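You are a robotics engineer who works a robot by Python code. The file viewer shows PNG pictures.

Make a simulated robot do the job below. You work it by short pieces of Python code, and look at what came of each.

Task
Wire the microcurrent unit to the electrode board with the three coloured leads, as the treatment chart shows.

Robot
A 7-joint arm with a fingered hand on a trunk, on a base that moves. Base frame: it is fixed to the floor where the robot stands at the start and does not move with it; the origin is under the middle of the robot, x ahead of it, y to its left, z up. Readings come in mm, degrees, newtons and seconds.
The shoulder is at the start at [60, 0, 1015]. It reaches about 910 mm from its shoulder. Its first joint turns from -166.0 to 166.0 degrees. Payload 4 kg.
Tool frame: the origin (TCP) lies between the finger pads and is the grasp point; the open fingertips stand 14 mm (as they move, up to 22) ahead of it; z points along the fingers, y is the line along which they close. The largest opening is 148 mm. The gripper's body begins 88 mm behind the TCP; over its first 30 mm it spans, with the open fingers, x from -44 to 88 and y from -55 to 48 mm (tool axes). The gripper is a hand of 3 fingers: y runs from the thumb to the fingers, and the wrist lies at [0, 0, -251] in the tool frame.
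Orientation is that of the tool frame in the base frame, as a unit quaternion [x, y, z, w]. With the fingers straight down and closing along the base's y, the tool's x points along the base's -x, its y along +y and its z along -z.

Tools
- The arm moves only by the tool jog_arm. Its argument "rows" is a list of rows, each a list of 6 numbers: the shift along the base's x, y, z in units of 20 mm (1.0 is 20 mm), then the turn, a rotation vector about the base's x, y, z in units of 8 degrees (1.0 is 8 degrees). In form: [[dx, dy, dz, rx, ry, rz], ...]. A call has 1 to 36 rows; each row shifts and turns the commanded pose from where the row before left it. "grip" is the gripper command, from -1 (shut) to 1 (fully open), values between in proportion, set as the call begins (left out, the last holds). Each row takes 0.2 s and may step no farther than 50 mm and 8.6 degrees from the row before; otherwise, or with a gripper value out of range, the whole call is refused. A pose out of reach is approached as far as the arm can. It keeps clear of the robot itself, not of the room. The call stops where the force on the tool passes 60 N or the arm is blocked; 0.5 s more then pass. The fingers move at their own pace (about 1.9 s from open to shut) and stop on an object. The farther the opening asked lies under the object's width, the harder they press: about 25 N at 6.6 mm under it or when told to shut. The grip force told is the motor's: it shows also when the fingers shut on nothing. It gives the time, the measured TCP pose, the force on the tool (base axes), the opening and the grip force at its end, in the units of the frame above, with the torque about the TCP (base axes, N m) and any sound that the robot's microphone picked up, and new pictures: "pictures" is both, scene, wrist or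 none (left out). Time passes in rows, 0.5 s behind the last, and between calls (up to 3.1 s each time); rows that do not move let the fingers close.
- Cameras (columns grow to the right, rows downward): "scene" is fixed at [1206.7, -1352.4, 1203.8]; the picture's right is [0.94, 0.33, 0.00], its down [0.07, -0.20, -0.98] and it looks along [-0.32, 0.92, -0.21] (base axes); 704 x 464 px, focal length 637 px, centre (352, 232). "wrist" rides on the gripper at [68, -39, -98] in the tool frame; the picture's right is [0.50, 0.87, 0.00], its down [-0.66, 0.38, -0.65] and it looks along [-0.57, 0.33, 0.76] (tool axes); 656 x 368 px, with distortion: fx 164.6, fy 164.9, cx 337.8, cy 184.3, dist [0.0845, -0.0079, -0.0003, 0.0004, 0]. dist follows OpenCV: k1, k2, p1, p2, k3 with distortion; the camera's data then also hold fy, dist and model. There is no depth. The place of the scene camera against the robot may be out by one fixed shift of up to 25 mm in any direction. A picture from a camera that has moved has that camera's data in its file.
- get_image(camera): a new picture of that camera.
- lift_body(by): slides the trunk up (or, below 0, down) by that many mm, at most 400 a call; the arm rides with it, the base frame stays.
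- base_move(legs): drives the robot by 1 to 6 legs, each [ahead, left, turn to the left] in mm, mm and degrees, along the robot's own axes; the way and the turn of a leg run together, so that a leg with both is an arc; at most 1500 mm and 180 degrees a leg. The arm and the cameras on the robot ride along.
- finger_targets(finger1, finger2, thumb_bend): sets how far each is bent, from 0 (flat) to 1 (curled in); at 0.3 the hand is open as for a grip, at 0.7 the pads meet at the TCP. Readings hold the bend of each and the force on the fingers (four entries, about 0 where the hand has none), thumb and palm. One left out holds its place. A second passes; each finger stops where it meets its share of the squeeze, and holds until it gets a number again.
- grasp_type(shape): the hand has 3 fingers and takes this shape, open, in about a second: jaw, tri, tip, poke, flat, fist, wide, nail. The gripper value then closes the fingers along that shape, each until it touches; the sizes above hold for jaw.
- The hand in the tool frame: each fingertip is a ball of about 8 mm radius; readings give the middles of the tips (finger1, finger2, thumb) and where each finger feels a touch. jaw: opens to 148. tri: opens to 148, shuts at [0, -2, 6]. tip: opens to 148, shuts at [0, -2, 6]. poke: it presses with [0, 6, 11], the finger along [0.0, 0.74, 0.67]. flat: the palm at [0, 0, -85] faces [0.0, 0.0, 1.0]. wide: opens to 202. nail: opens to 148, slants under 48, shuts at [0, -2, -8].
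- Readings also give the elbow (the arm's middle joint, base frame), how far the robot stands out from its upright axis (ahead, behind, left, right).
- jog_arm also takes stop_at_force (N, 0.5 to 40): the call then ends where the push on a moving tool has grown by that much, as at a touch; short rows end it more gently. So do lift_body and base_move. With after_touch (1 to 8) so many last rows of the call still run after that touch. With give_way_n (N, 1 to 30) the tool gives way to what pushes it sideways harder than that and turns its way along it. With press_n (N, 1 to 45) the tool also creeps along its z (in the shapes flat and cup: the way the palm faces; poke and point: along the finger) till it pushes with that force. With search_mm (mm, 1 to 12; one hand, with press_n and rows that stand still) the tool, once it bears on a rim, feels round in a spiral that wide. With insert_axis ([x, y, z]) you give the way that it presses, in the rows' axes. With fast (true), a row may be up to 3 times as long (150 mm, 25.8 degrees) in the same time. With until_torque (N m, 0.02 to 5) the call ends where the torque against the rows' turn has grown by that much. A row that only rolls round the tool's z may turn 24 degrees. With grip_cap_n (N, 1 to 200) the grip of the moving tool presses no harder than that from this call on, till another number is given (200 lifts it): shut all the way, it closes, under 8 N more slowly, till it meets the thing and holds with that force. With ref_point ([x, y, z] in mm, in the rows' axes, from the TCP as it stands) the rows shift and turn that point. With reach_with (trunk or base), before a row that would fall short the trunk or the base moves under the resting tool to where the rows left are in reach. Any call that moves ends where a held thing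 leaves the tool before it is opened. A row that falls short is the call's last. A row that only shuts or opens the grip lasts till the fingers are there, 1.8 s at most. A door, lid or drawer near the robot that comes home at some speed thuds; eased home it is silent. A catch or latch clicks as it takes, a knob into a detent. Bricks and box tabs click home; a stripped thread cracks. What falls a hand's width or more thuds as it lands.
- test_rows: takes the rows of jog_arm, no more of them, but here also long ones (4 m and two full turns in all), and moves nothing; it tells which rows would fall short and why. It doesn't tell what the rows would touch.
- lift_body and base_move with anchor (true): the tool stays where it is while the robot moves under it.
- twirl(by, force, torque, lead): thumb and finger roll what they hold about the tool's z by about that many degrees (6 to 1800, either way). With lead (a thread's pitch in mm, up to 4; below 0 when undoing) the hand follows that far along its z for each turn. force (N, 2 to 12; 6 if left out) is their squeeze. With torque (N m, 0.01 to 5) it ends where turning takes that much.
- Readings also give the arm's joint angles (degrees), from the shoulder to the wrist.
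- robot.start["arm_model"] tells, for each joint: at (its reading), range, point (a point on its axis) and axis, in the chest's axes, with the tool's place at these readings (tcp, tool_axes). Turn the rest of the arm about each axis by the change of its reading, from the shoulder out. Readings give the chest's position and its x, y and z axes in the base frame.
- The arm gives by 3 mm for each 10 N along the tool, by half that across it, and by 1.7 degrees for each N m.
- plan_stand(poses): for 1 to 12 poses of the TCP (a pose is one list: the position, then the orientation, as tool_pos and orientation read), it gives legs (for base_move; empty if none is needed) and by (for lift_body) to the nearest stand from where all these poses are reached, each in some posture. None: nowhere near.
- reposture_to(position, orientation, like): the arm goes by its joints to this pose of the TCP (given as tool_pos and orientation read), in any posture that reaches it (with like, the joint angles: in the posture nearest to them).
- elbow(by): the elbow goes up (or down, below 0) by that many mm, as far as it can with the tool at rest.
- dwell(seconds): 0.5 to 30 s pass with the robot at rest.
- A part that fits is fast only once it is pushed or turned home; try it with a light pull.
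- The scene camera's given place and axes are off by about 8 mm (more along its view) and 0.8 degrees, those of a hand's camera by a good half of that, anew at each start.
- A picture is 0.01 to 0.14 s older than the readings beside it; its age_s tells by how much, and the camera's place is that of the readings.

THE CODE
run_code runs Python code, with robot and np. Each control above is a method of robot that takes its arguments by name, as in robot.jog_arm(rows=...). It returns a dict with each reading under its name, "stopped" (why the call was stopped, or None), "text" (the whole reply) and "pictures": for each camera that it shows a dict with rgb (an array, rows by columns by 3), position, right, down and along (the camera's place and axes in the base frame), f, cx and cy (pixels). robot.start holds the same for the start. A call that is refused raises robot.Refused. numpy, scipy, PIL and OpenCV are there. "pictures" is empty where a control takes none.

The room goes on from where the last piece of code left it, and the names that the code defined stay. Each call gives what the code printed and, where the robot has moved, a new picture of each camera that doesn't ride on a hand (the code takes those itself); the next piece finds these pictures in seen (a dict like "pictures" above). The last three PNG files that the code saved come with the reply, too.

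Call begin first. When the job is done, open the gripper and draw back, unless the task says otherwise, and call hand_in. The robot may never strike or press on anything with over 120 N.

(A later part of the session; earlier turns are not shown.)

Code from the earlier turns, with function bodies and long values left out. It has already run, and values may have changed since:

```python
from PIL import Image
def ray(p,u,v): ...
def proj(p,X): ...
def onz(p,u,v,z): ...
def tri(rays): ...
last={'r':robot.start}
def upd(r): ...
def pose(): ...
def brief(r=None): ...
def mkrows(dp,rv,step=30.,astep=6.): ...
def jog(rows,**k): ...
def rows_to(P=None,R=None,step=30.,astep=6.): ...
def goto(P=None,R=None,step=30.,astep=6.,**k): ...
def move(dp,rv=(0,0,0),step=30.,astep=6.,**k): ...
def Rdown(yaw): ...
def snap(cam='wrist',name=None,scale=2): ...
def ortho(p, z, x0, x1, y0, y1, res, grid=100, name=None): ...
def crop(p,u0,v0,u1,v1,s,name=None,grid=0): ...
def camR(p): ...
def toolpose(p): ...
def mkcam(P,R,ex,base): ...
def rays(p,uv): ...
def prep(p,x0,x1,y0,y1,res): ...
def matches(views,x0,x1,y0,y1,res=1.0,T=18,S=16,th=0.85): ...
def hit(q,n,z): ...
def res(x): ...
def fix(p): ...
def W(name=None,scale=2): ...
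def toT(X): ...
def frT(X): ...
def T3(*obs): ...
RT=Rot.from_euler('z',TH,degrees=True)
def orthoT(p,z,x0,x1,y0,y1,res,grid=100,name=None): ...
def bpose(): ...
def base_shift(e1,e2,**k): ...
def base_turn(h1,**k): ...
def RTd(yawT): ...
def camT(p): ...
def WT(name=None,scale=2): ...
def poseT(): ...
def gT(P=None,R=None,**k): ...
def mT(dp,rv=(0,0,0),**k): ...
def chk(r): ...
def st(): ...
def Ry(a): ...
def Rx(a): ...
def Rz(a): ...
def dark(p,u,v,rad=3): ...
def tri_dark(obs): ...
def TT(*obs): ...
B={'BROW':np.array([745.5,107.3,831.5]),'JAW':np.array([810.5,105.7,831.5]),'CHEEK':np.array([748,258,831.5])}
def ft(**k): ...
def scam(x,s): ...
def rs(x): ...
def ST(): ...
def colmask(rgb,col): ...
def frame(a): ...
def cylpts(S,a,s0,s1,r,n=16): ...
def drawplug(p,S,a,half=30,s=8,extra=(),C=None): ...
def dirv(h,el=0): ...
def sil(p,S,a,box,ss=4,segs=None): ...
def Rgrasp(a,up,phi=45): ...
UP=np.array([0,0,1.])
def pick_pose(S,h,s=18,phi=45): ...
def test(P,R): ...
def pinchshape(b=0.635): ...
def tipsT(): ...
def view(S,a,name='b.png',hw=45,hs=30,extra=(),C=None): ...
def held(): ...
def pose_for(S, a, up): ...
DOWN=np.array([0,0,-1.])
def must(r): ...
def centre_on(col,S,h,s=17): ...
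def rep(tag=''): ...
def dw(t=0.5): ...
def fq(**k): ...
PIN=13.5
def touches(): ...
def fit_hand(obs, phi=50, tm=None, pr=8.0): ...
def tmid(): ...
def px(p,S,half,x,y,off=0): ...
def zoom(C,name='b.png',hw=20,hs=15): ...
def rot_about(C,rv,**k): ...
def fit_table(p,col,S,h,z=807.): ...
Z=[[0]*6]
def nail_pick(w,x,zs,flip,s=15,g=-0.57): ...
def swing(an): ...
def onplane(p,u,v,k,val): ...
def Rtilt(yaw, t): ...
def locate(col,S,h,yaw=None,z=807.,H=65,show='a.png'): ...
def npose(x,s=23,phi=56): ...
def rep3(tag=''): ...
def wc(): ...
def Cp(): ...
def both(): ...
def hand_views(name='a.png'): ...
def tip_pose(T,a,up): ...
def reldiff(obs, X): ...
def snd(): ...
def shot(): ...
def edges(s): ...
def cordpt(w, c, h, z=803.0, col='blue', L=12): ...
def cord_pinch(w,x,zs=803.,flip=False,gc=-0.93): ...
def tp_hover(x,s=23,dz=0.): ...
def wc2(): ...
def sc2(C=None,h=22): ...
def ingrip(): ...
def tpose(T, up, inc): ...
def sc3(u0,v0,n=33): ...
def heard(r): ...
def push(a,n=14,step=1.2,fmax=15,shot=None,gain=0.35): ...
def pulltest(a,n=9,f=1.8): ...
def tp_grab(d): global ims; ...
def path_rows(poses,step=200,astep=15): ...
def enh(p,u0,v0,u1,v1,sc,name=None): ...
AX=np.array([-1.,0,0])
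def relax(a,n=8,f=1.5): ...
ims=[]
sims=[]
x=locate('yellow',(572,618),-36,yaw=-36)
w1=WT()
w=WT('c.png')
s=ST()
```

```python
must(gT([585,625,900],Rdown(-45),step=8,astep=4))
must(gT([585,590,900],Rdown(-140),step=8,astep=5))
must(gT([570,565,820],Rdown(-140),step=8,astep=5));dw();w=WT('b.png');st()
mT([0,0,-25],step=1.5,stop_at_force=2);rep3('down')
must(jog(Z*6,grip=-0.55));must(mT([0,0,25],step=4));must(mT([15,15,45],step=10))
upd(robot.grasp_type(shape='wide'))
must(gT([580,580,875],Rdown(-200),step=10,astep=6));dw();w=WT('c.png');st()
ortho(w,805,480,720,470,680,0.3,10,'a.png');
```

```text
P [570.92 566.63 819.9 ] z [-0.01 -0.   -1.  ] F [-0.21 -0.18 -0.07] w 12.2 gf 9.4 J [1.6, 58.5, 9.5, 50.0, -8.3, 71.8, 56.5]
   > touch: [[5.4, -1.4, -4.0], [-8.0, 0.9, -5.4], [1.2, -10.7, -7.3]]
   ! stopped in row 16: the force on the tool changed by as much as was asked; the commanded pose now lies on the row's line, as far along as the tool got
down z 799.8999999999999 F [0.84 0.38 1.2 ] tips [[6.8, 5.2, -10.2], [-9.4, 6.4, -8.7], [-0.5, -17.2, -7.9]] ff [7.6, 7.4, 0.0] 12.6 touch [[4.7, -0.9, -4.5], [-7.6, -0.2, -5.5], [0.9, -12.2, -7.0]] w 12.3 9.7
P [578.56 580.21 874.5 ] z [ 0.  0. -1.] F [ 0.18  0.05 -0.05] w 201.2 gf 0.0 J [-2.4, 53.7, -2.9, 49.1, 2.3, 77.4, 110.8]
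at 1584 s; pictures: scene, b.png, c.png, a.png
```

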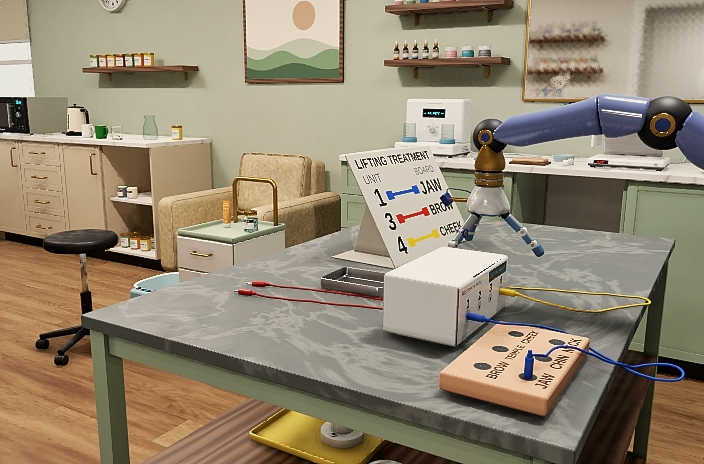

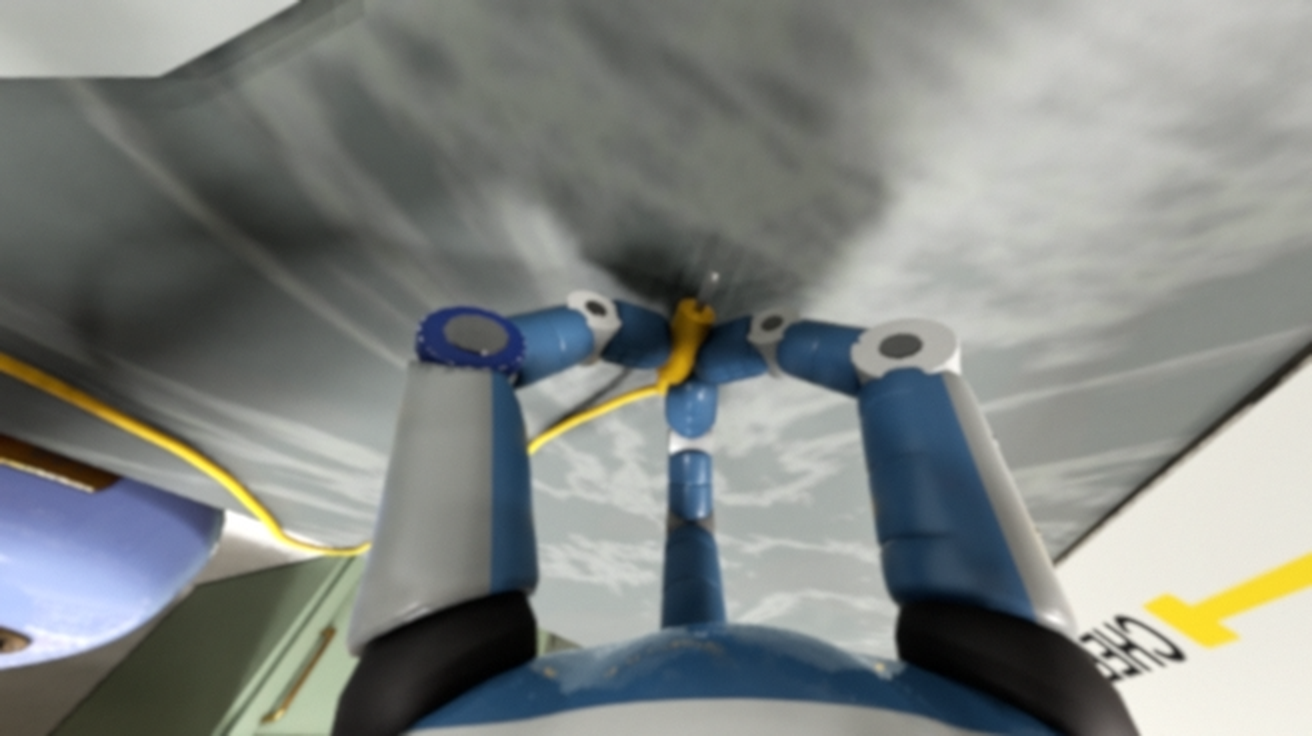

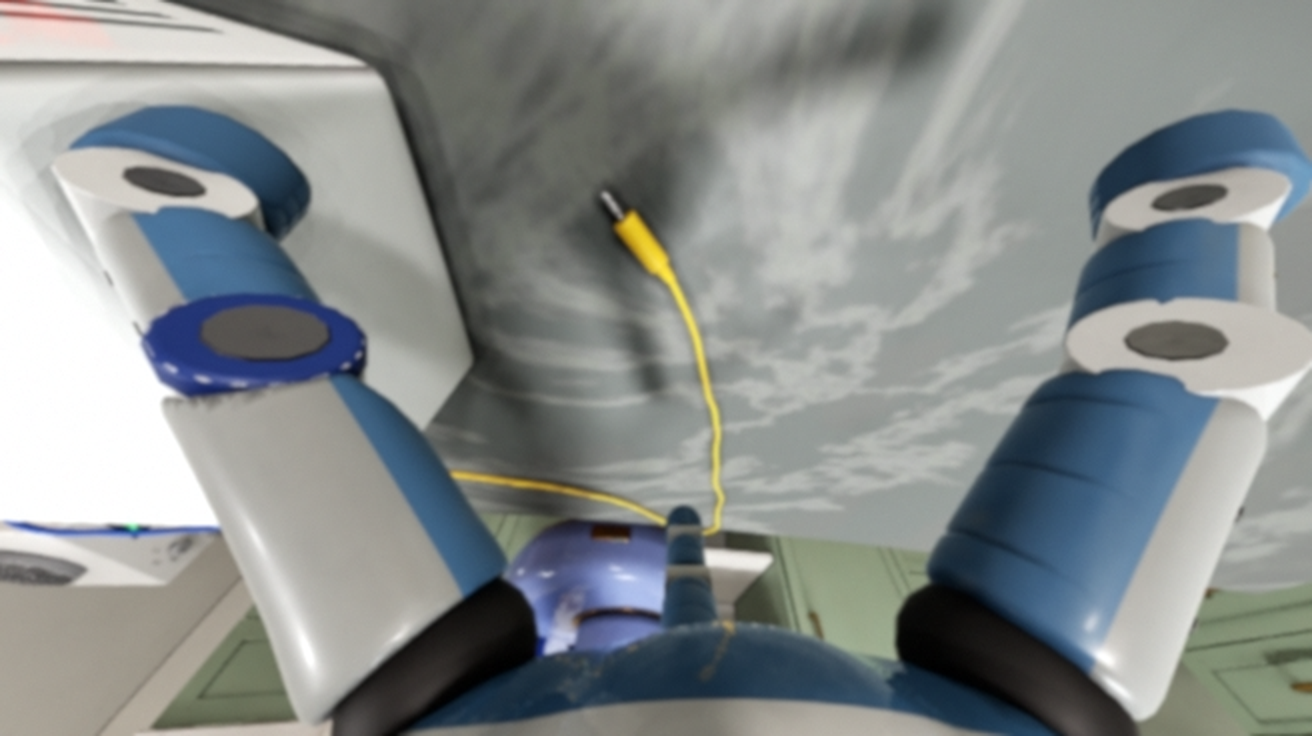

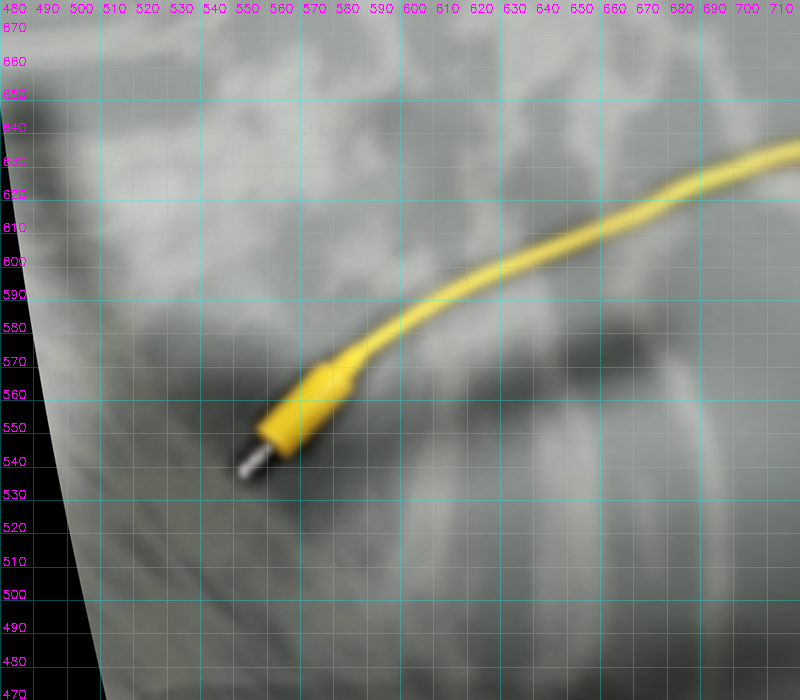

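```python
x=fit_table(w,'yellow',(562,548),225);print(x)
Image.fromarray(drawplug(w,[x[0],x[1],807],dirv(x[2]),45,8)).save('a.png')
must(mT([0,20,30],step=8))
Pp,Rp=npose(x,s=20);test(Pp,Rp)
w,d=tp_hover(x,s=20)
```

```text
[560.17 547.3  225.36]
every row is in reach
fingertips at the last pose, as now bent (base frame): [[1025.0, 103.0, 785.0], [1130.0, -56.0, 785.0], [965.0, -50.0, 878.0]]
P [565.62 554.05 821.8 ] z [-0.4  -0.4  -0.83] F [-0.34 -0.14 -0.21] w 23.1 gf 0.0 J [16.0, 45.1, 14.1, 85.6, 32.5, 32.6, 102.2]
d [  0.78  -0.6  -17.18]
at 1595 s; pictures: scene, a.png, b.png
```

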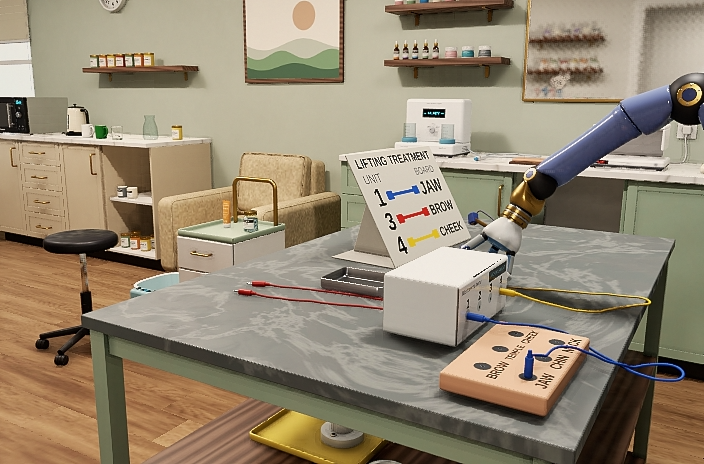

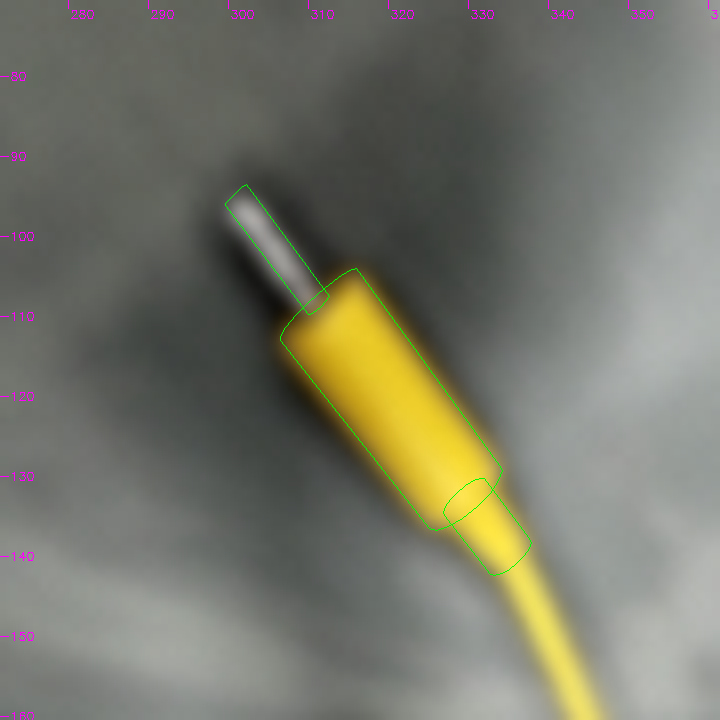

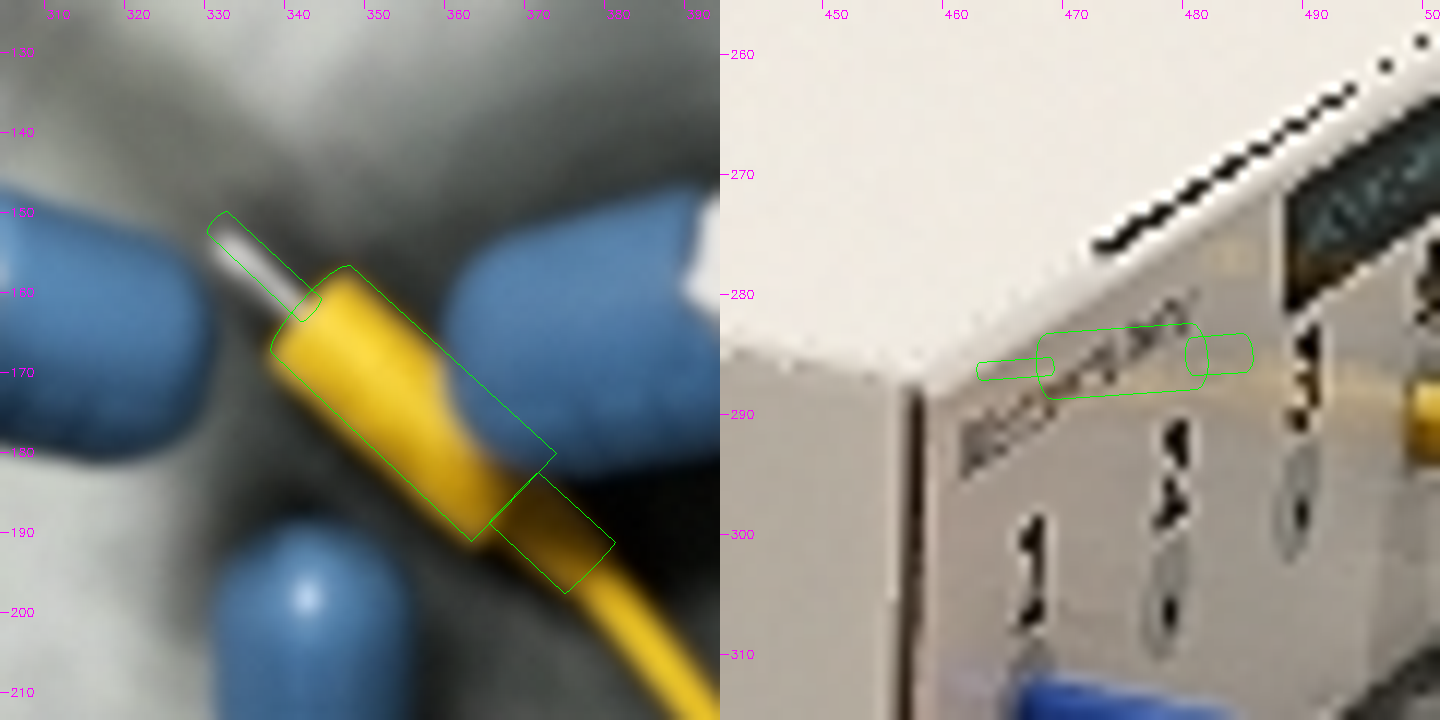

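```python
tp_grab([1.2,-1.0])
```

```text
! stopped in row 15: the force on the tool changed by as much as was asked; the commanded pose now lies on the row's line, as far along as the tool got
touch z 808.9999999999999 F [-0.25 -0.77  1.6 ] tips [[17.5, 10.0, -8.4], [-17.0, 9.1, -8.6], [-0.9, -20.1, -7.6]] ff [0.5, 0.7, 0.1] 0.0 touch [[35.1, 24.8, -6.9], [-35.2, 25.3, -6.4], None] w 23.3 0.2
-0.78 z 808.8999999999999 F [ 0.17 -0.04  0.26] tips [[14.3, 8.4, -7.8], [-14.1, 7.7, -7.8], [0.1, -17.0, -7.9]] ff [0.2, 0.2, 0.0] 0.0 touch None w 15.7 0.0
-0.86 z 808.6999999999999 F [-0.16  0.01  0.11] tips [[12.5, 5.2, -9.1], [-11.7, 3.2, -9.4], [0.2, -11.9, -10.8]] ff [5.0, 4.9, 0.0] 0.3 touch [[6.4, 5.5, -2.4], [-4.5, 6.3, -1.9], None] w 12.4 7.9
-0.93 z 808.6999999999999 F [-0.14 -0.07 -0.2 ] tips [[12.5, 5.2, -9.1], [-11.7, 3.2, -9.4], [0.2, -11.9, -10.8]] ff [5.6, 5.7, 0.1] 0.8 touch [[5.4, 5.3, -3.0], [-5.4, 6.4, -3.3], [0.0, -5.3, -4.0]] w 11.9 8.0
lift z 823.5999999999999 F [-0.02  0.1  -0.3 ] tips [[12.5, 5.2, -9.1], [-11.7, 3.2, -9.4], [0.2, -11.9, -10.8]] ff [5.9, 5.8, 0.0] 0.7 touch [[6.0, 6.2, -2.6], [-4.9, 5.9, -3.2], [-0.5, -5.7, -4.5]] w 11.9 8.2
11 z 823.5999999999999 F [-0.1  -0.07 -0.5 ] tips [[12.5, 5.2, -9.1], [-11.7, 3.2, -9.4], [0.6, -8.8, -11.8]] ff [9.4, 9.1, 0.0] 2.2 touch [[6.4, 6.4, -2.0], [-4.3, 5.6, -1.8], [0.3, -2.2, -5.5]] w 11.7 11.2
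up z 839.0999999999999 F [ 0.04 -0.2  -0.4 ] tips [[12.5, 5.2, -9.1], [-12.6, 4.3, -9.4], [0.5, -9.0, -11.1]] ff [8.8, 8.9, 0.1] 1.3 touch [[6.0, 7.8, -2.9], [-5.3, 6.1, -2.6], [-0.2, -2.9, -3.5]] w 11.0 11.2
at 1608 s; pictures: scene, a.png
```

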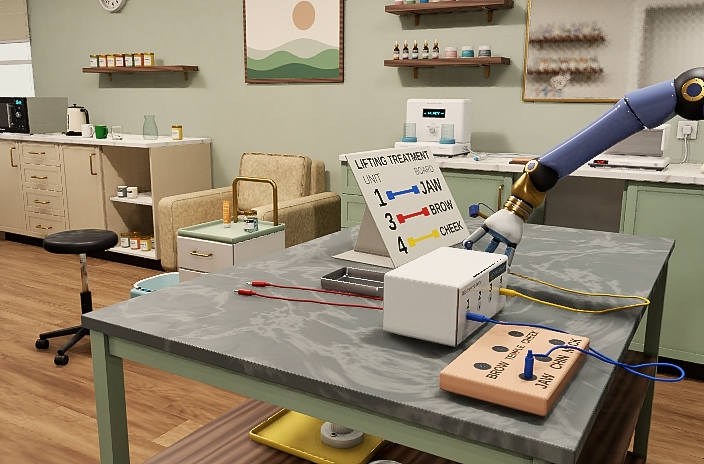

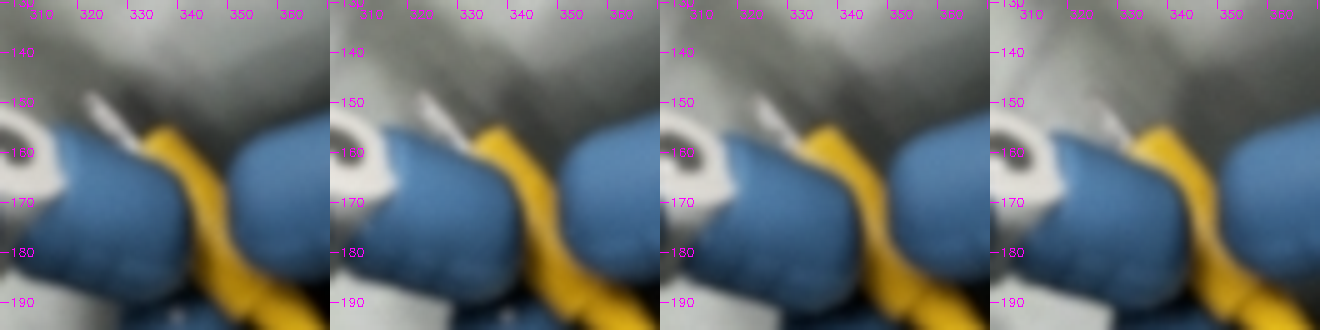

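```python
ims=[];ss=[]
must(gT([600,590,860],Rgrasp(dirv(260,-20),UP,45),step=5,astep=3));wc2();rep3()
must(gT([640,590,870],Rgrasp(DOWN,dirv(320),15),step=5,astep=3));wc2();rep3();st()
UB=dirv(15)
must(gT([690,560,880],Rgrasp(DOWN,UB,32),step=5,astep=3));dw();wc2();rep3();st()
Image.fromarray(np.hstack(ims)).save('c.png')
w,s=hand_views('a.png')
```

```text
z 859.5999999999999 F [ 0.37  0.18 -0.1 ] tips [[12.5, 5.2, -9.1], [-12.1, 3.9, -8.7], [0.4, -9.6, -11.8]] ff [8.3, 7.8, 0.1] 2.8 touch [[5.9, 6.8, -2.7], [-4.4, 5.6, -2.9], [-0.7, -3.4, -5.4]] w 11.6 11.2
 z 867.7999999999998 F [0.46 0.71 0.3 ] tips [[12.5, 5.2, -9.1], [-12.2, 4.4, -8.9], [-0.2, -10.1, -10.4]] ff [9.6, 8.9, 0.1] 2.2 touch [[6.1, 6.2, -2.7], [-5.0, 5.9, -4.4], [0.9, -3.9, -4.3]] w 11.4 11.0
P [637.98 590.7  867.8 ] z [-0.2   0.17 -0.97] F [0.46 0.71 0.3 ] w 11.4 gf 11.0 J [0.2, 33.7, 7.6, 88.7, -20.2, 49.2, 58.0]
   > touch: [[6.1, 6.2, -2.7], [-5.0, 5.9, -4.4], [0.9, -3.9, -4.3]]
 z 881.2999999999998 F [ 0.06  0.19 -0.2 ] tips [[12.4, 4.7, -8.0], [-11.7, 5.1, -8.1], [-0.2, -7.9, -12.0]] ff [9.8, 9.6, 0.0] 5.9 touch [[5.4, 4.9, -2.2], [-4.4, 6.2, -2.8], [0.4, -1.9, -4.5]] w 8.4 11.4
P [691.2 560.1 881.3] z [-0.51 -0.13 -0.85] F [ 0.06  0.19 -0.2 ] w 8.4 gf 11.4 J [32.6, 19.7, 37.6, 120.5, -19.4, 13.2, 3.4]
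   > touch: [[5.4, 4.9, -2.2], [-4.4, 6.2, -2.8], [0.4, -1.9, -4.5]]
at 1621 s; pictures: scene, c.png, a.png
```

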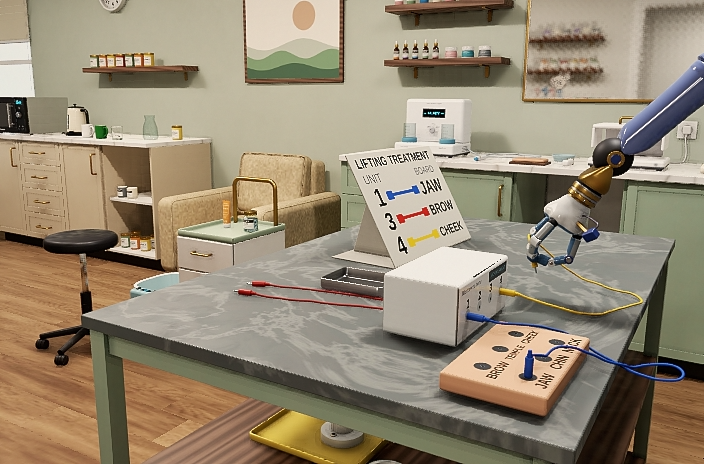

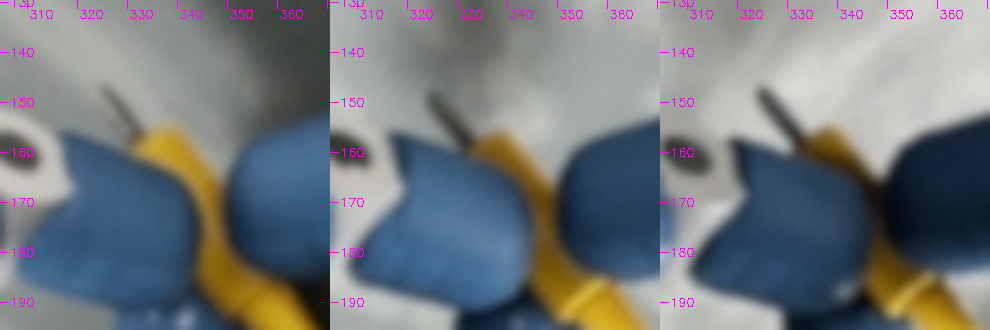

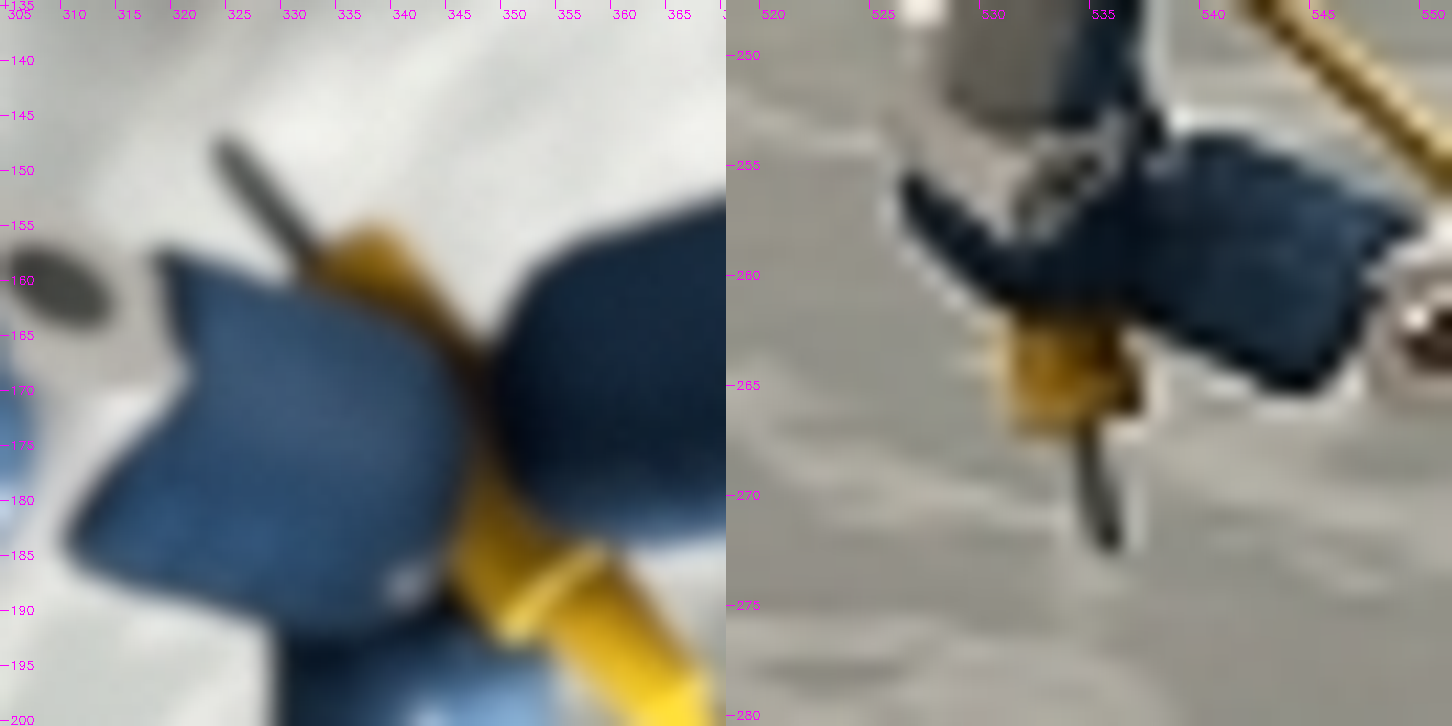

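```python
obs=[(w,w,-PIN,324.6,147.5),(s,w,-PIN,535.9,272.6),(s,w,0,534.5,266.2),(w,w,28,355.5,188.5)]
St,at=fit_hand(obs,phi=44,tm=np.array([0.3,5.5,-6.5]));ingrip()
ims=[];ss=[]
P,R=tpose([775,545,885],UB,11);must(gT(P,R,step=5,astep=2));wc2();ss.append(ST())
base_shift(1275,380);wc2();rep3();ss.append(ST())
P,R=tpose([B['CHEEK'][0]+5,B['CHEEK'][1],880],UB,11);must(gT(P,R,step=5,astep=2));ss.append(ST())
P,R=tpose([B['CHEEK'][0],B['CHEEK'][1],831.5+18],UB,11);must(gT(P,R,step=5,astep=2,stop_at_force=3));dw();wc2();rep3();st();ss.append(ST())
Image.fromarray(np.hstack(ims)).save('c.png')
Image.fromarray(np.vstack([np.hstack([crop(q,440,200,680,400,3,None,20) for q in ss[i:i+2]]) for i in (0,2)])).save('b.png')
w,s=zoom(np.array([B['CHEEK'][0],B['CHEEK'][1],841.]),'a.png',24,15)
```

```text
S [ 1.16 -9.65  9.96] phi,yaw [42.54  2.58] sd [0.55 0.39 0.67 1.6  1.36] rms 0.3 shift [0.11 0.05 0.07]
s 22.4 up 1.1 side 12.3 r 12.4
s 23.8 up 1.8 side -11.7 r 11.9
s 17.4 up 13.6 side -0.0 r 13.6
base (array([1274.35,  383.07]), np.float64(180.474316022272)) None [513.0, 328.0, 319.0, 309.0]
 z 911.4999999999999 F [-0.45  0.21  0.1 ] tips [[12.4, 4.7, -8.0], [-11.7, 5.1, -8.1], [-0.2, -7.9, -12.0]] ff [9.7, 9.4, 0.1] 5.8 touch [[5.0, 6.2, -2.3], [-4.9, 6.0, -2.7], [-0.2, -1.4, -4.2]] w 8.4 11.5
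 z 878.4999999999999 F [ 0.27 -0.02 -0.16] tips [[12.4, 4.7, -8.0], [-11.7, 5.1, -8.1], [-0.2, -7.9, -12.0]] ff [9.6, 9.5, 0.1] 6.0 touch [[5.2, 5.7, -1.5], [-5.0, 6.1, -1.5], [-0.4, -1.8, -5.2]] w 8.4 10.8
P [742.79 258.22 878.5 ] z [-0.52 -0.08 -0.85] F [ 0.27 -0.02 -0.16] w 8.4 gf 10.8 J [8.0, 15.5, 27.4, 124.5, -48.9, 15.3, 47.6]
   > touch: [[5.2, 5.7, -1.5], [-5.0, 6.1, -1.5], [-0.4, -1.8, -5.2]]
at 1633 s; pictures: scene, c.png, b.png, a.png
```

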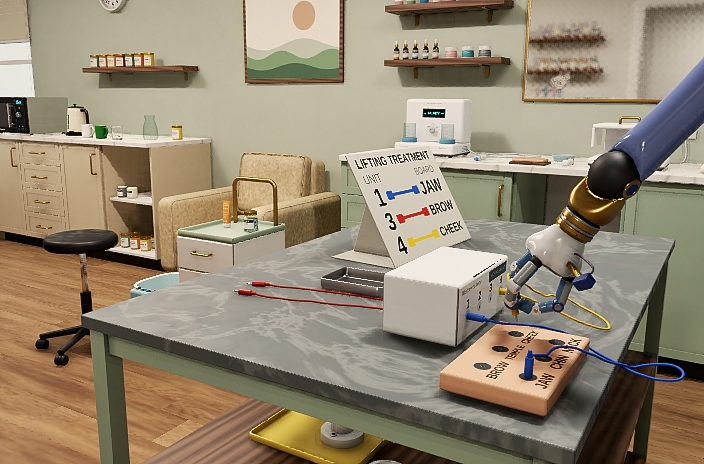

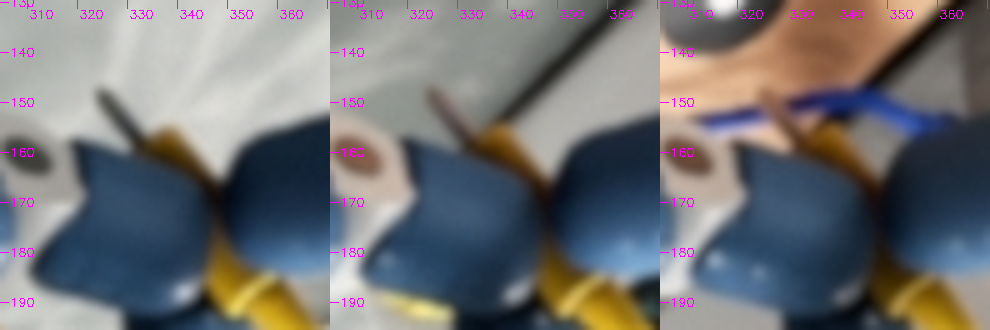

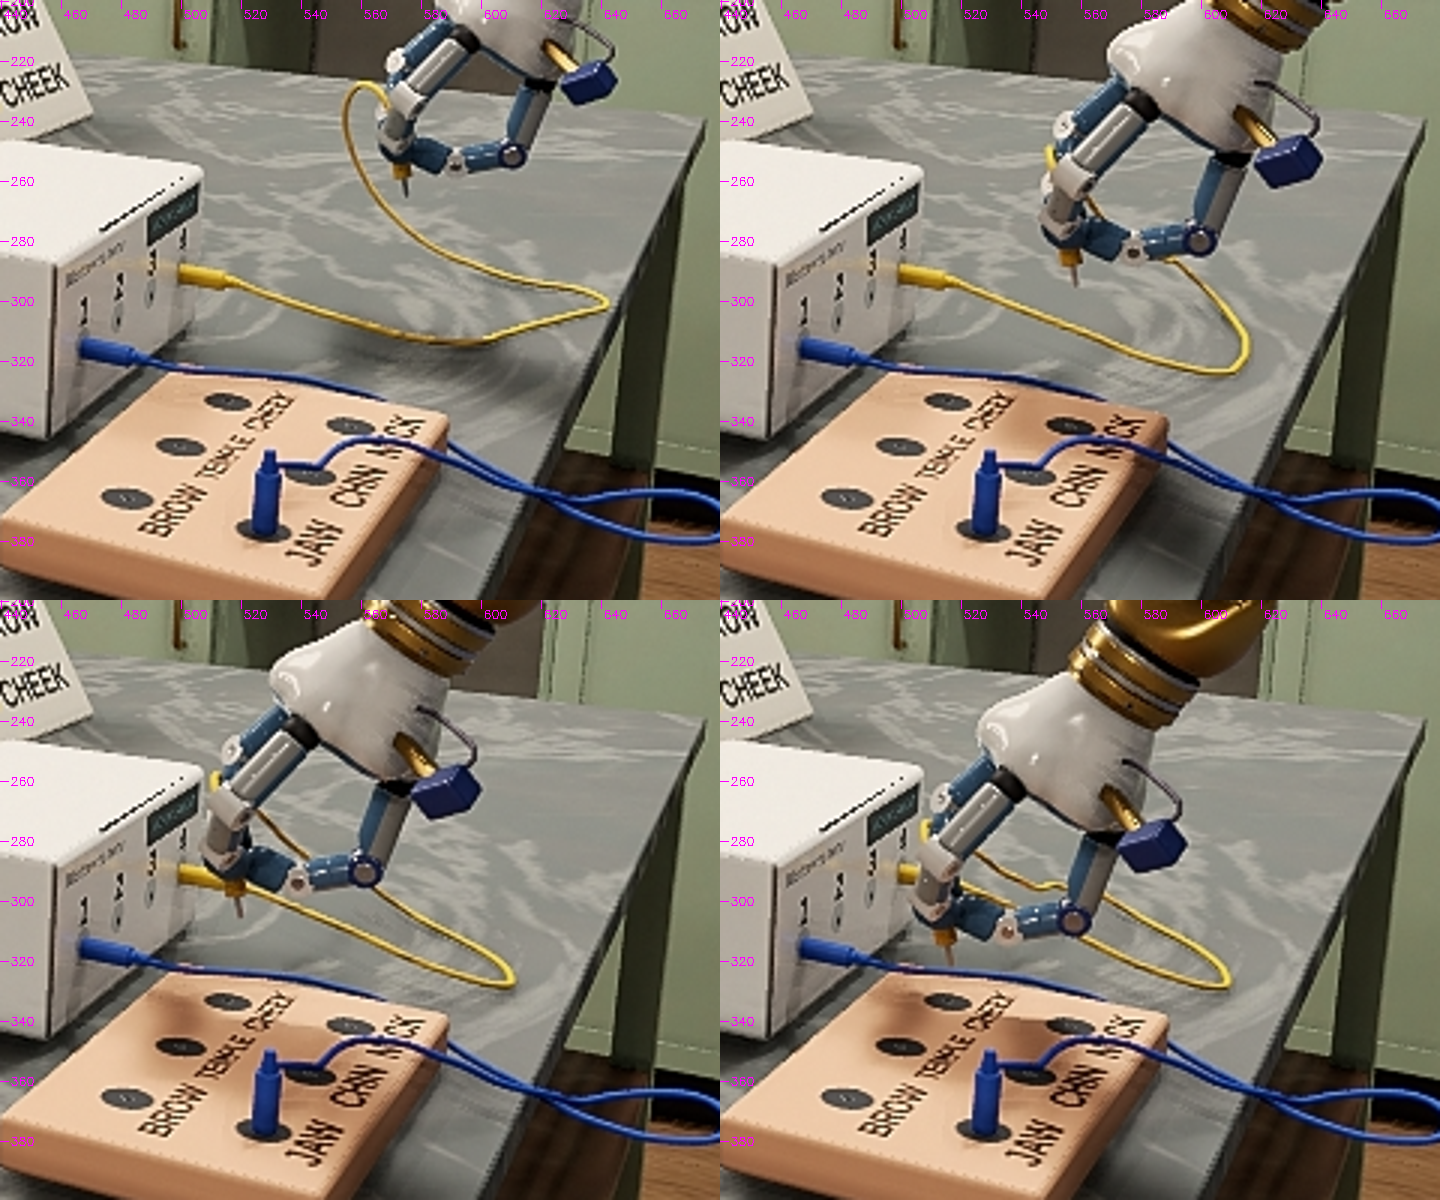

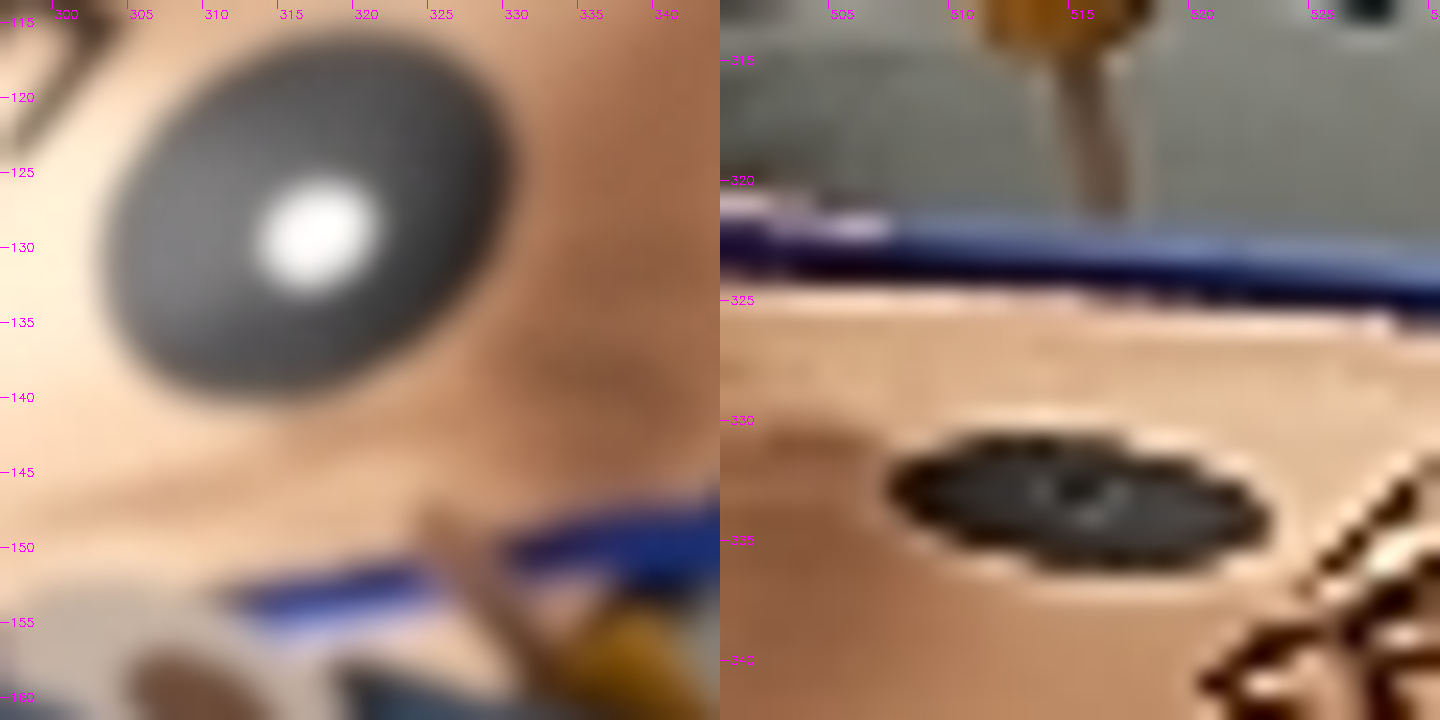

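```python
D=reldiff([(w,(324.8,147.8),(317.7,129.3)),(s,(516.7,321.4),(515.4,333.1))],np.array([748,258,849.]))
must(mT(D+[0,0,4],step=3,stop_at_force=3));dw();rep3()
w,s=zoom(np.array([B['CHEEK'][0],B['CHEEK'][1],833.]),'a.png',15,10)
```

```text
tip [748.42 259.1  851.69] D [ -0.1   -2.51 -19.27] res [-0.01 -0.01  0.02  0.02 -0.02 -0.03  0.03  0.03]
 z 862.8999999999999 F [ 0.22 -0.03  0.09] tips [[12.4, 4.7, -8.0], [-11.7, 5.1, -8.1], [-0.2, -7.9, -12.0]] ff [9.7, 9.5, 0.0] 6.0 touch [[5.0, 6.1, -2.2], [-4.7, 5.8, -2.4], [0.5, -1.6, -5.4]] w 8.4 10.9
at 1635 s; pictures: scene, a.png
```

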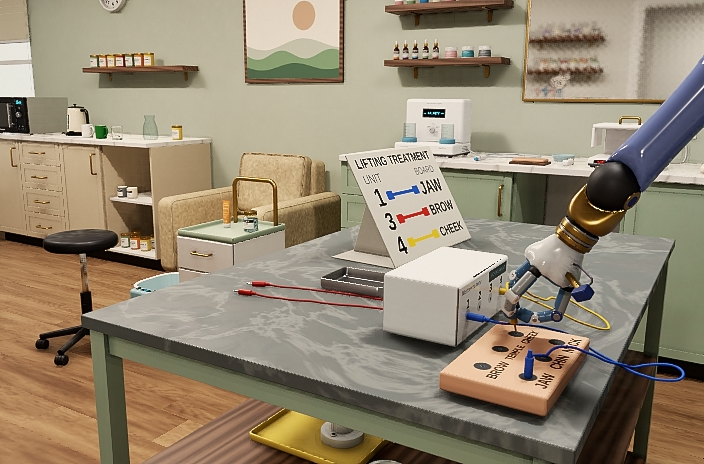

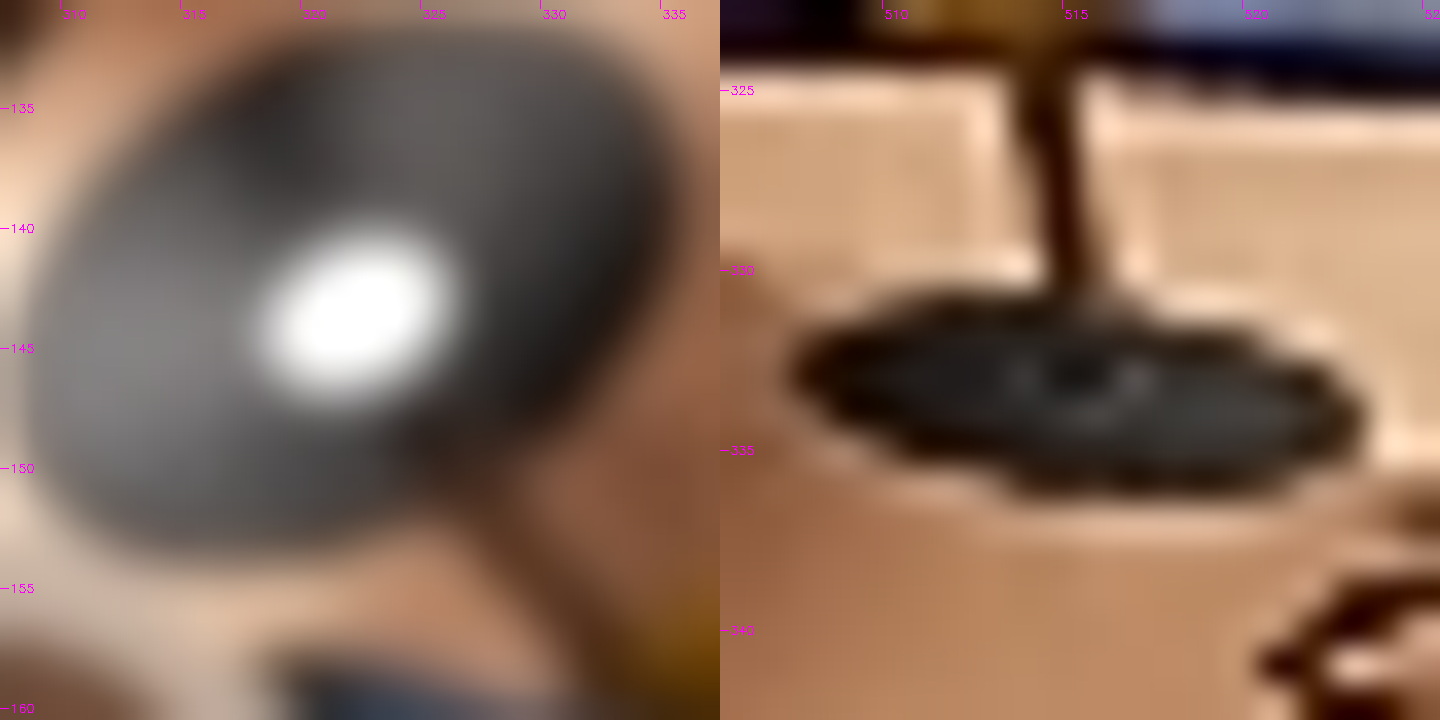

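```python
D=reldiff([(w,(324.8,147.8),(322.4,143.5)),(s,(515.6,330.9),(515.4,333.1))],np.array([748,257,836.]))
P0=w['P'].copy()
must(mT([D[0],D[1],0],step=1));dw(0.5)
r=mT([0,0,-12],step=0.7,stop_at_force=2.5);rep3('in');print(poseT()[0]-P0)
dw(0.5);rep3()
w,s=zoom(np.array([B['CHEEK'][0],B['CHEEK'][1],836.]),'a.png',20,15)
```

```text
tip [748.21 257.28 836.02] D [ 0.39 -0.19 -4.31] res [-0.07 -0.08  0.08  0.1  -0.1  -0.18  0.13  0.22]
   ! stopped in row 12: the force on the tool changed by as much as was asked; the commanded pose now lies on the row's line, as far along as the tool got
in z 856.7999999999998 F [-1.23  0.97  1.8 ] tips [[12.4, 4.7, -8.0], [-11.7, 5.1, -8.1], [-0.2, -7.9, -12.0]] ff [10.1, 9.7, 0.1] 5.9 touch [[4.4, 5.6, -2.6], [-4.8, 6.1, -3.2], [-0.4, -1.9, -5.1]] w 8.3 11.0
[-0.89 -0.39 -6.52]
 z 856.7999999999998 F [-0.56  0.1   1.42] tips [[12.4, 4.7, -8.0], [-11.7, 5.1, -8.1], [-0.2, -7.9, -12.0]] ff [10.2, 9.8, 0.0] 5.8 touch [[5.0, 6.8, -2.8], [-5.3, 5.9, -2.3], [-0.3, -2.1, -4.3]] w 8.3 11.0
at 1640 s; pictures: scene, a.png
```

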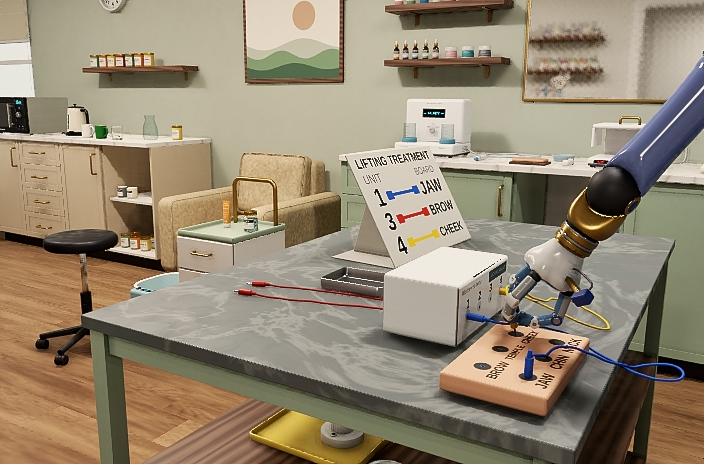

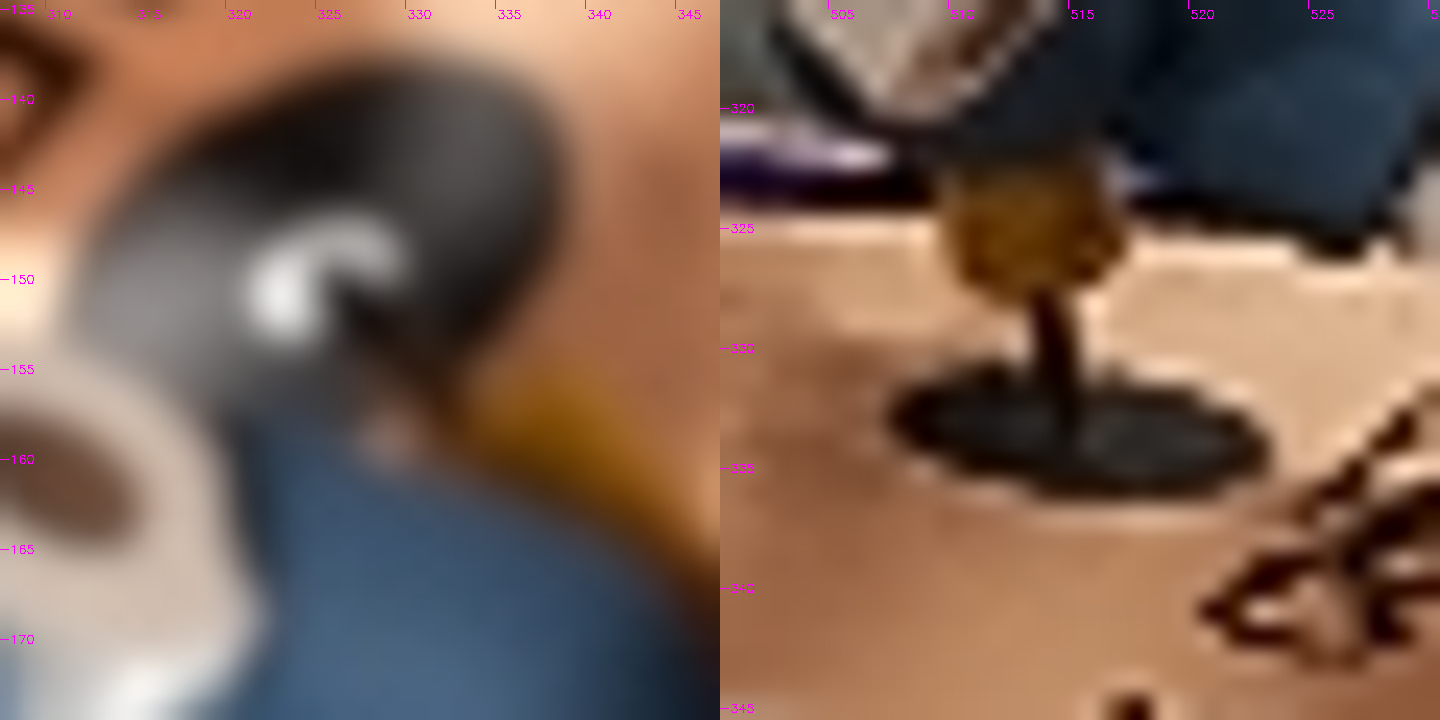

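```python
ims=[];sims=[]
for i in range(3):
    r=jog(mkrows(RT.apply(UB*3.0),np.zeros(3),0.8)+Z,press_n=3,insert_axis=[0,0,-1]);dw(0.5);rep3(i);print(poseT()[0]-P0);wc2();sc3(500,308)
    if np.linalg.norm(RT.inv().apply(last['r']['mean force'])[:2])>4: break
got=push(DOWN,n=7,fmax=7.3,gain=0.2);wc2();sc3(500,308)
Image.fromarray(np.vstack([np.hstack(ims),np.hstack(sims)])).save('a.png')
```

```text
0 z 857.1999999999999 F [-0.7  -0.05  2.43] tips [[10.2, 4.7, -8.2], [-10.1, 4.0, -8.4], [0.3, -6.6, -11.8]] ff [10.5, 9.8, 0.0] 5.1 touch [[5.1, 6.0, -3.0], [-4.3, 6.3, -2.9], [0.0, -1.2, -5.0]] w 6.9 10.6
[ 2.03  0.75 -6.12]
1 z 855.3999999999999 F [-1.2  -0.1   2.52] tips [[10.2, 4.7, -8.2], [-12.0, 3.3, -8.3], [-0.5, -6.8, -10.7]] ff [11.6, 10.6, 0.0] 5.4 touch [[5.3, 7.0, -2.2], [-5.3, 5.9, -3.6], [1.0, -0.3, -3.8]] w 6.3 10.8
[ 4.05  1.38 -7.92]
2 z 855.3999999999999 F [-0.29  0.41  1.26] tips [[11.3, 5.0, -6.9], [-11.9, 4.2, -6.3], [-0.4, -6.4, -10.4]] ff [10.7, 10.6, 0.0] 6.2 touch [[5.4, 5.3, -1.6], [-6.1, 4.8, -2.2], [-0.5, -0.6, -3.5]] w 4.4 11.5
[ 7.55  2.22 -7.92]
0 F [-0.96  0.52  3.81] P [752.   257.73 855.2 ] w 4.3 [11.3, 11.4] 6.0 [0.5, -0.6, -4.6] 
1 F [-0.44  0.43  2.91] P [752.24 255.63 854.8 ] w 4.3 [11.1, 11.4] 6.0 [0.8, -0.7, -4.3] 
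2 F [-0.27  0.44  3.21] P [752.97 256.5  852.4 ] w 4.3 [11.0, 11.4] 5.9 [0.1, 0.4, -5.1] 
3 F [-0.28  0.78  5.28] P [750.88 256.26 853.1 ] w 4.3 [11.3, 11.8] 6.1 [-0.9, 0.1, -5.3] 
4 F [-0.62  0.73  7.02] P [751.06 257.32 851.4 ] w 4.3 [11.9, 12.5] 5.8 [-0.7, 0.0, -4.6] 
5 F [-0.79 -0.02  8.36] P [752.53 257.13 850.9 ] w 3.8 [12.5, 12.9] 5.2 [-0.8, 0.1, -4.4]
at 1652 s; pictures: scene, a.png
```

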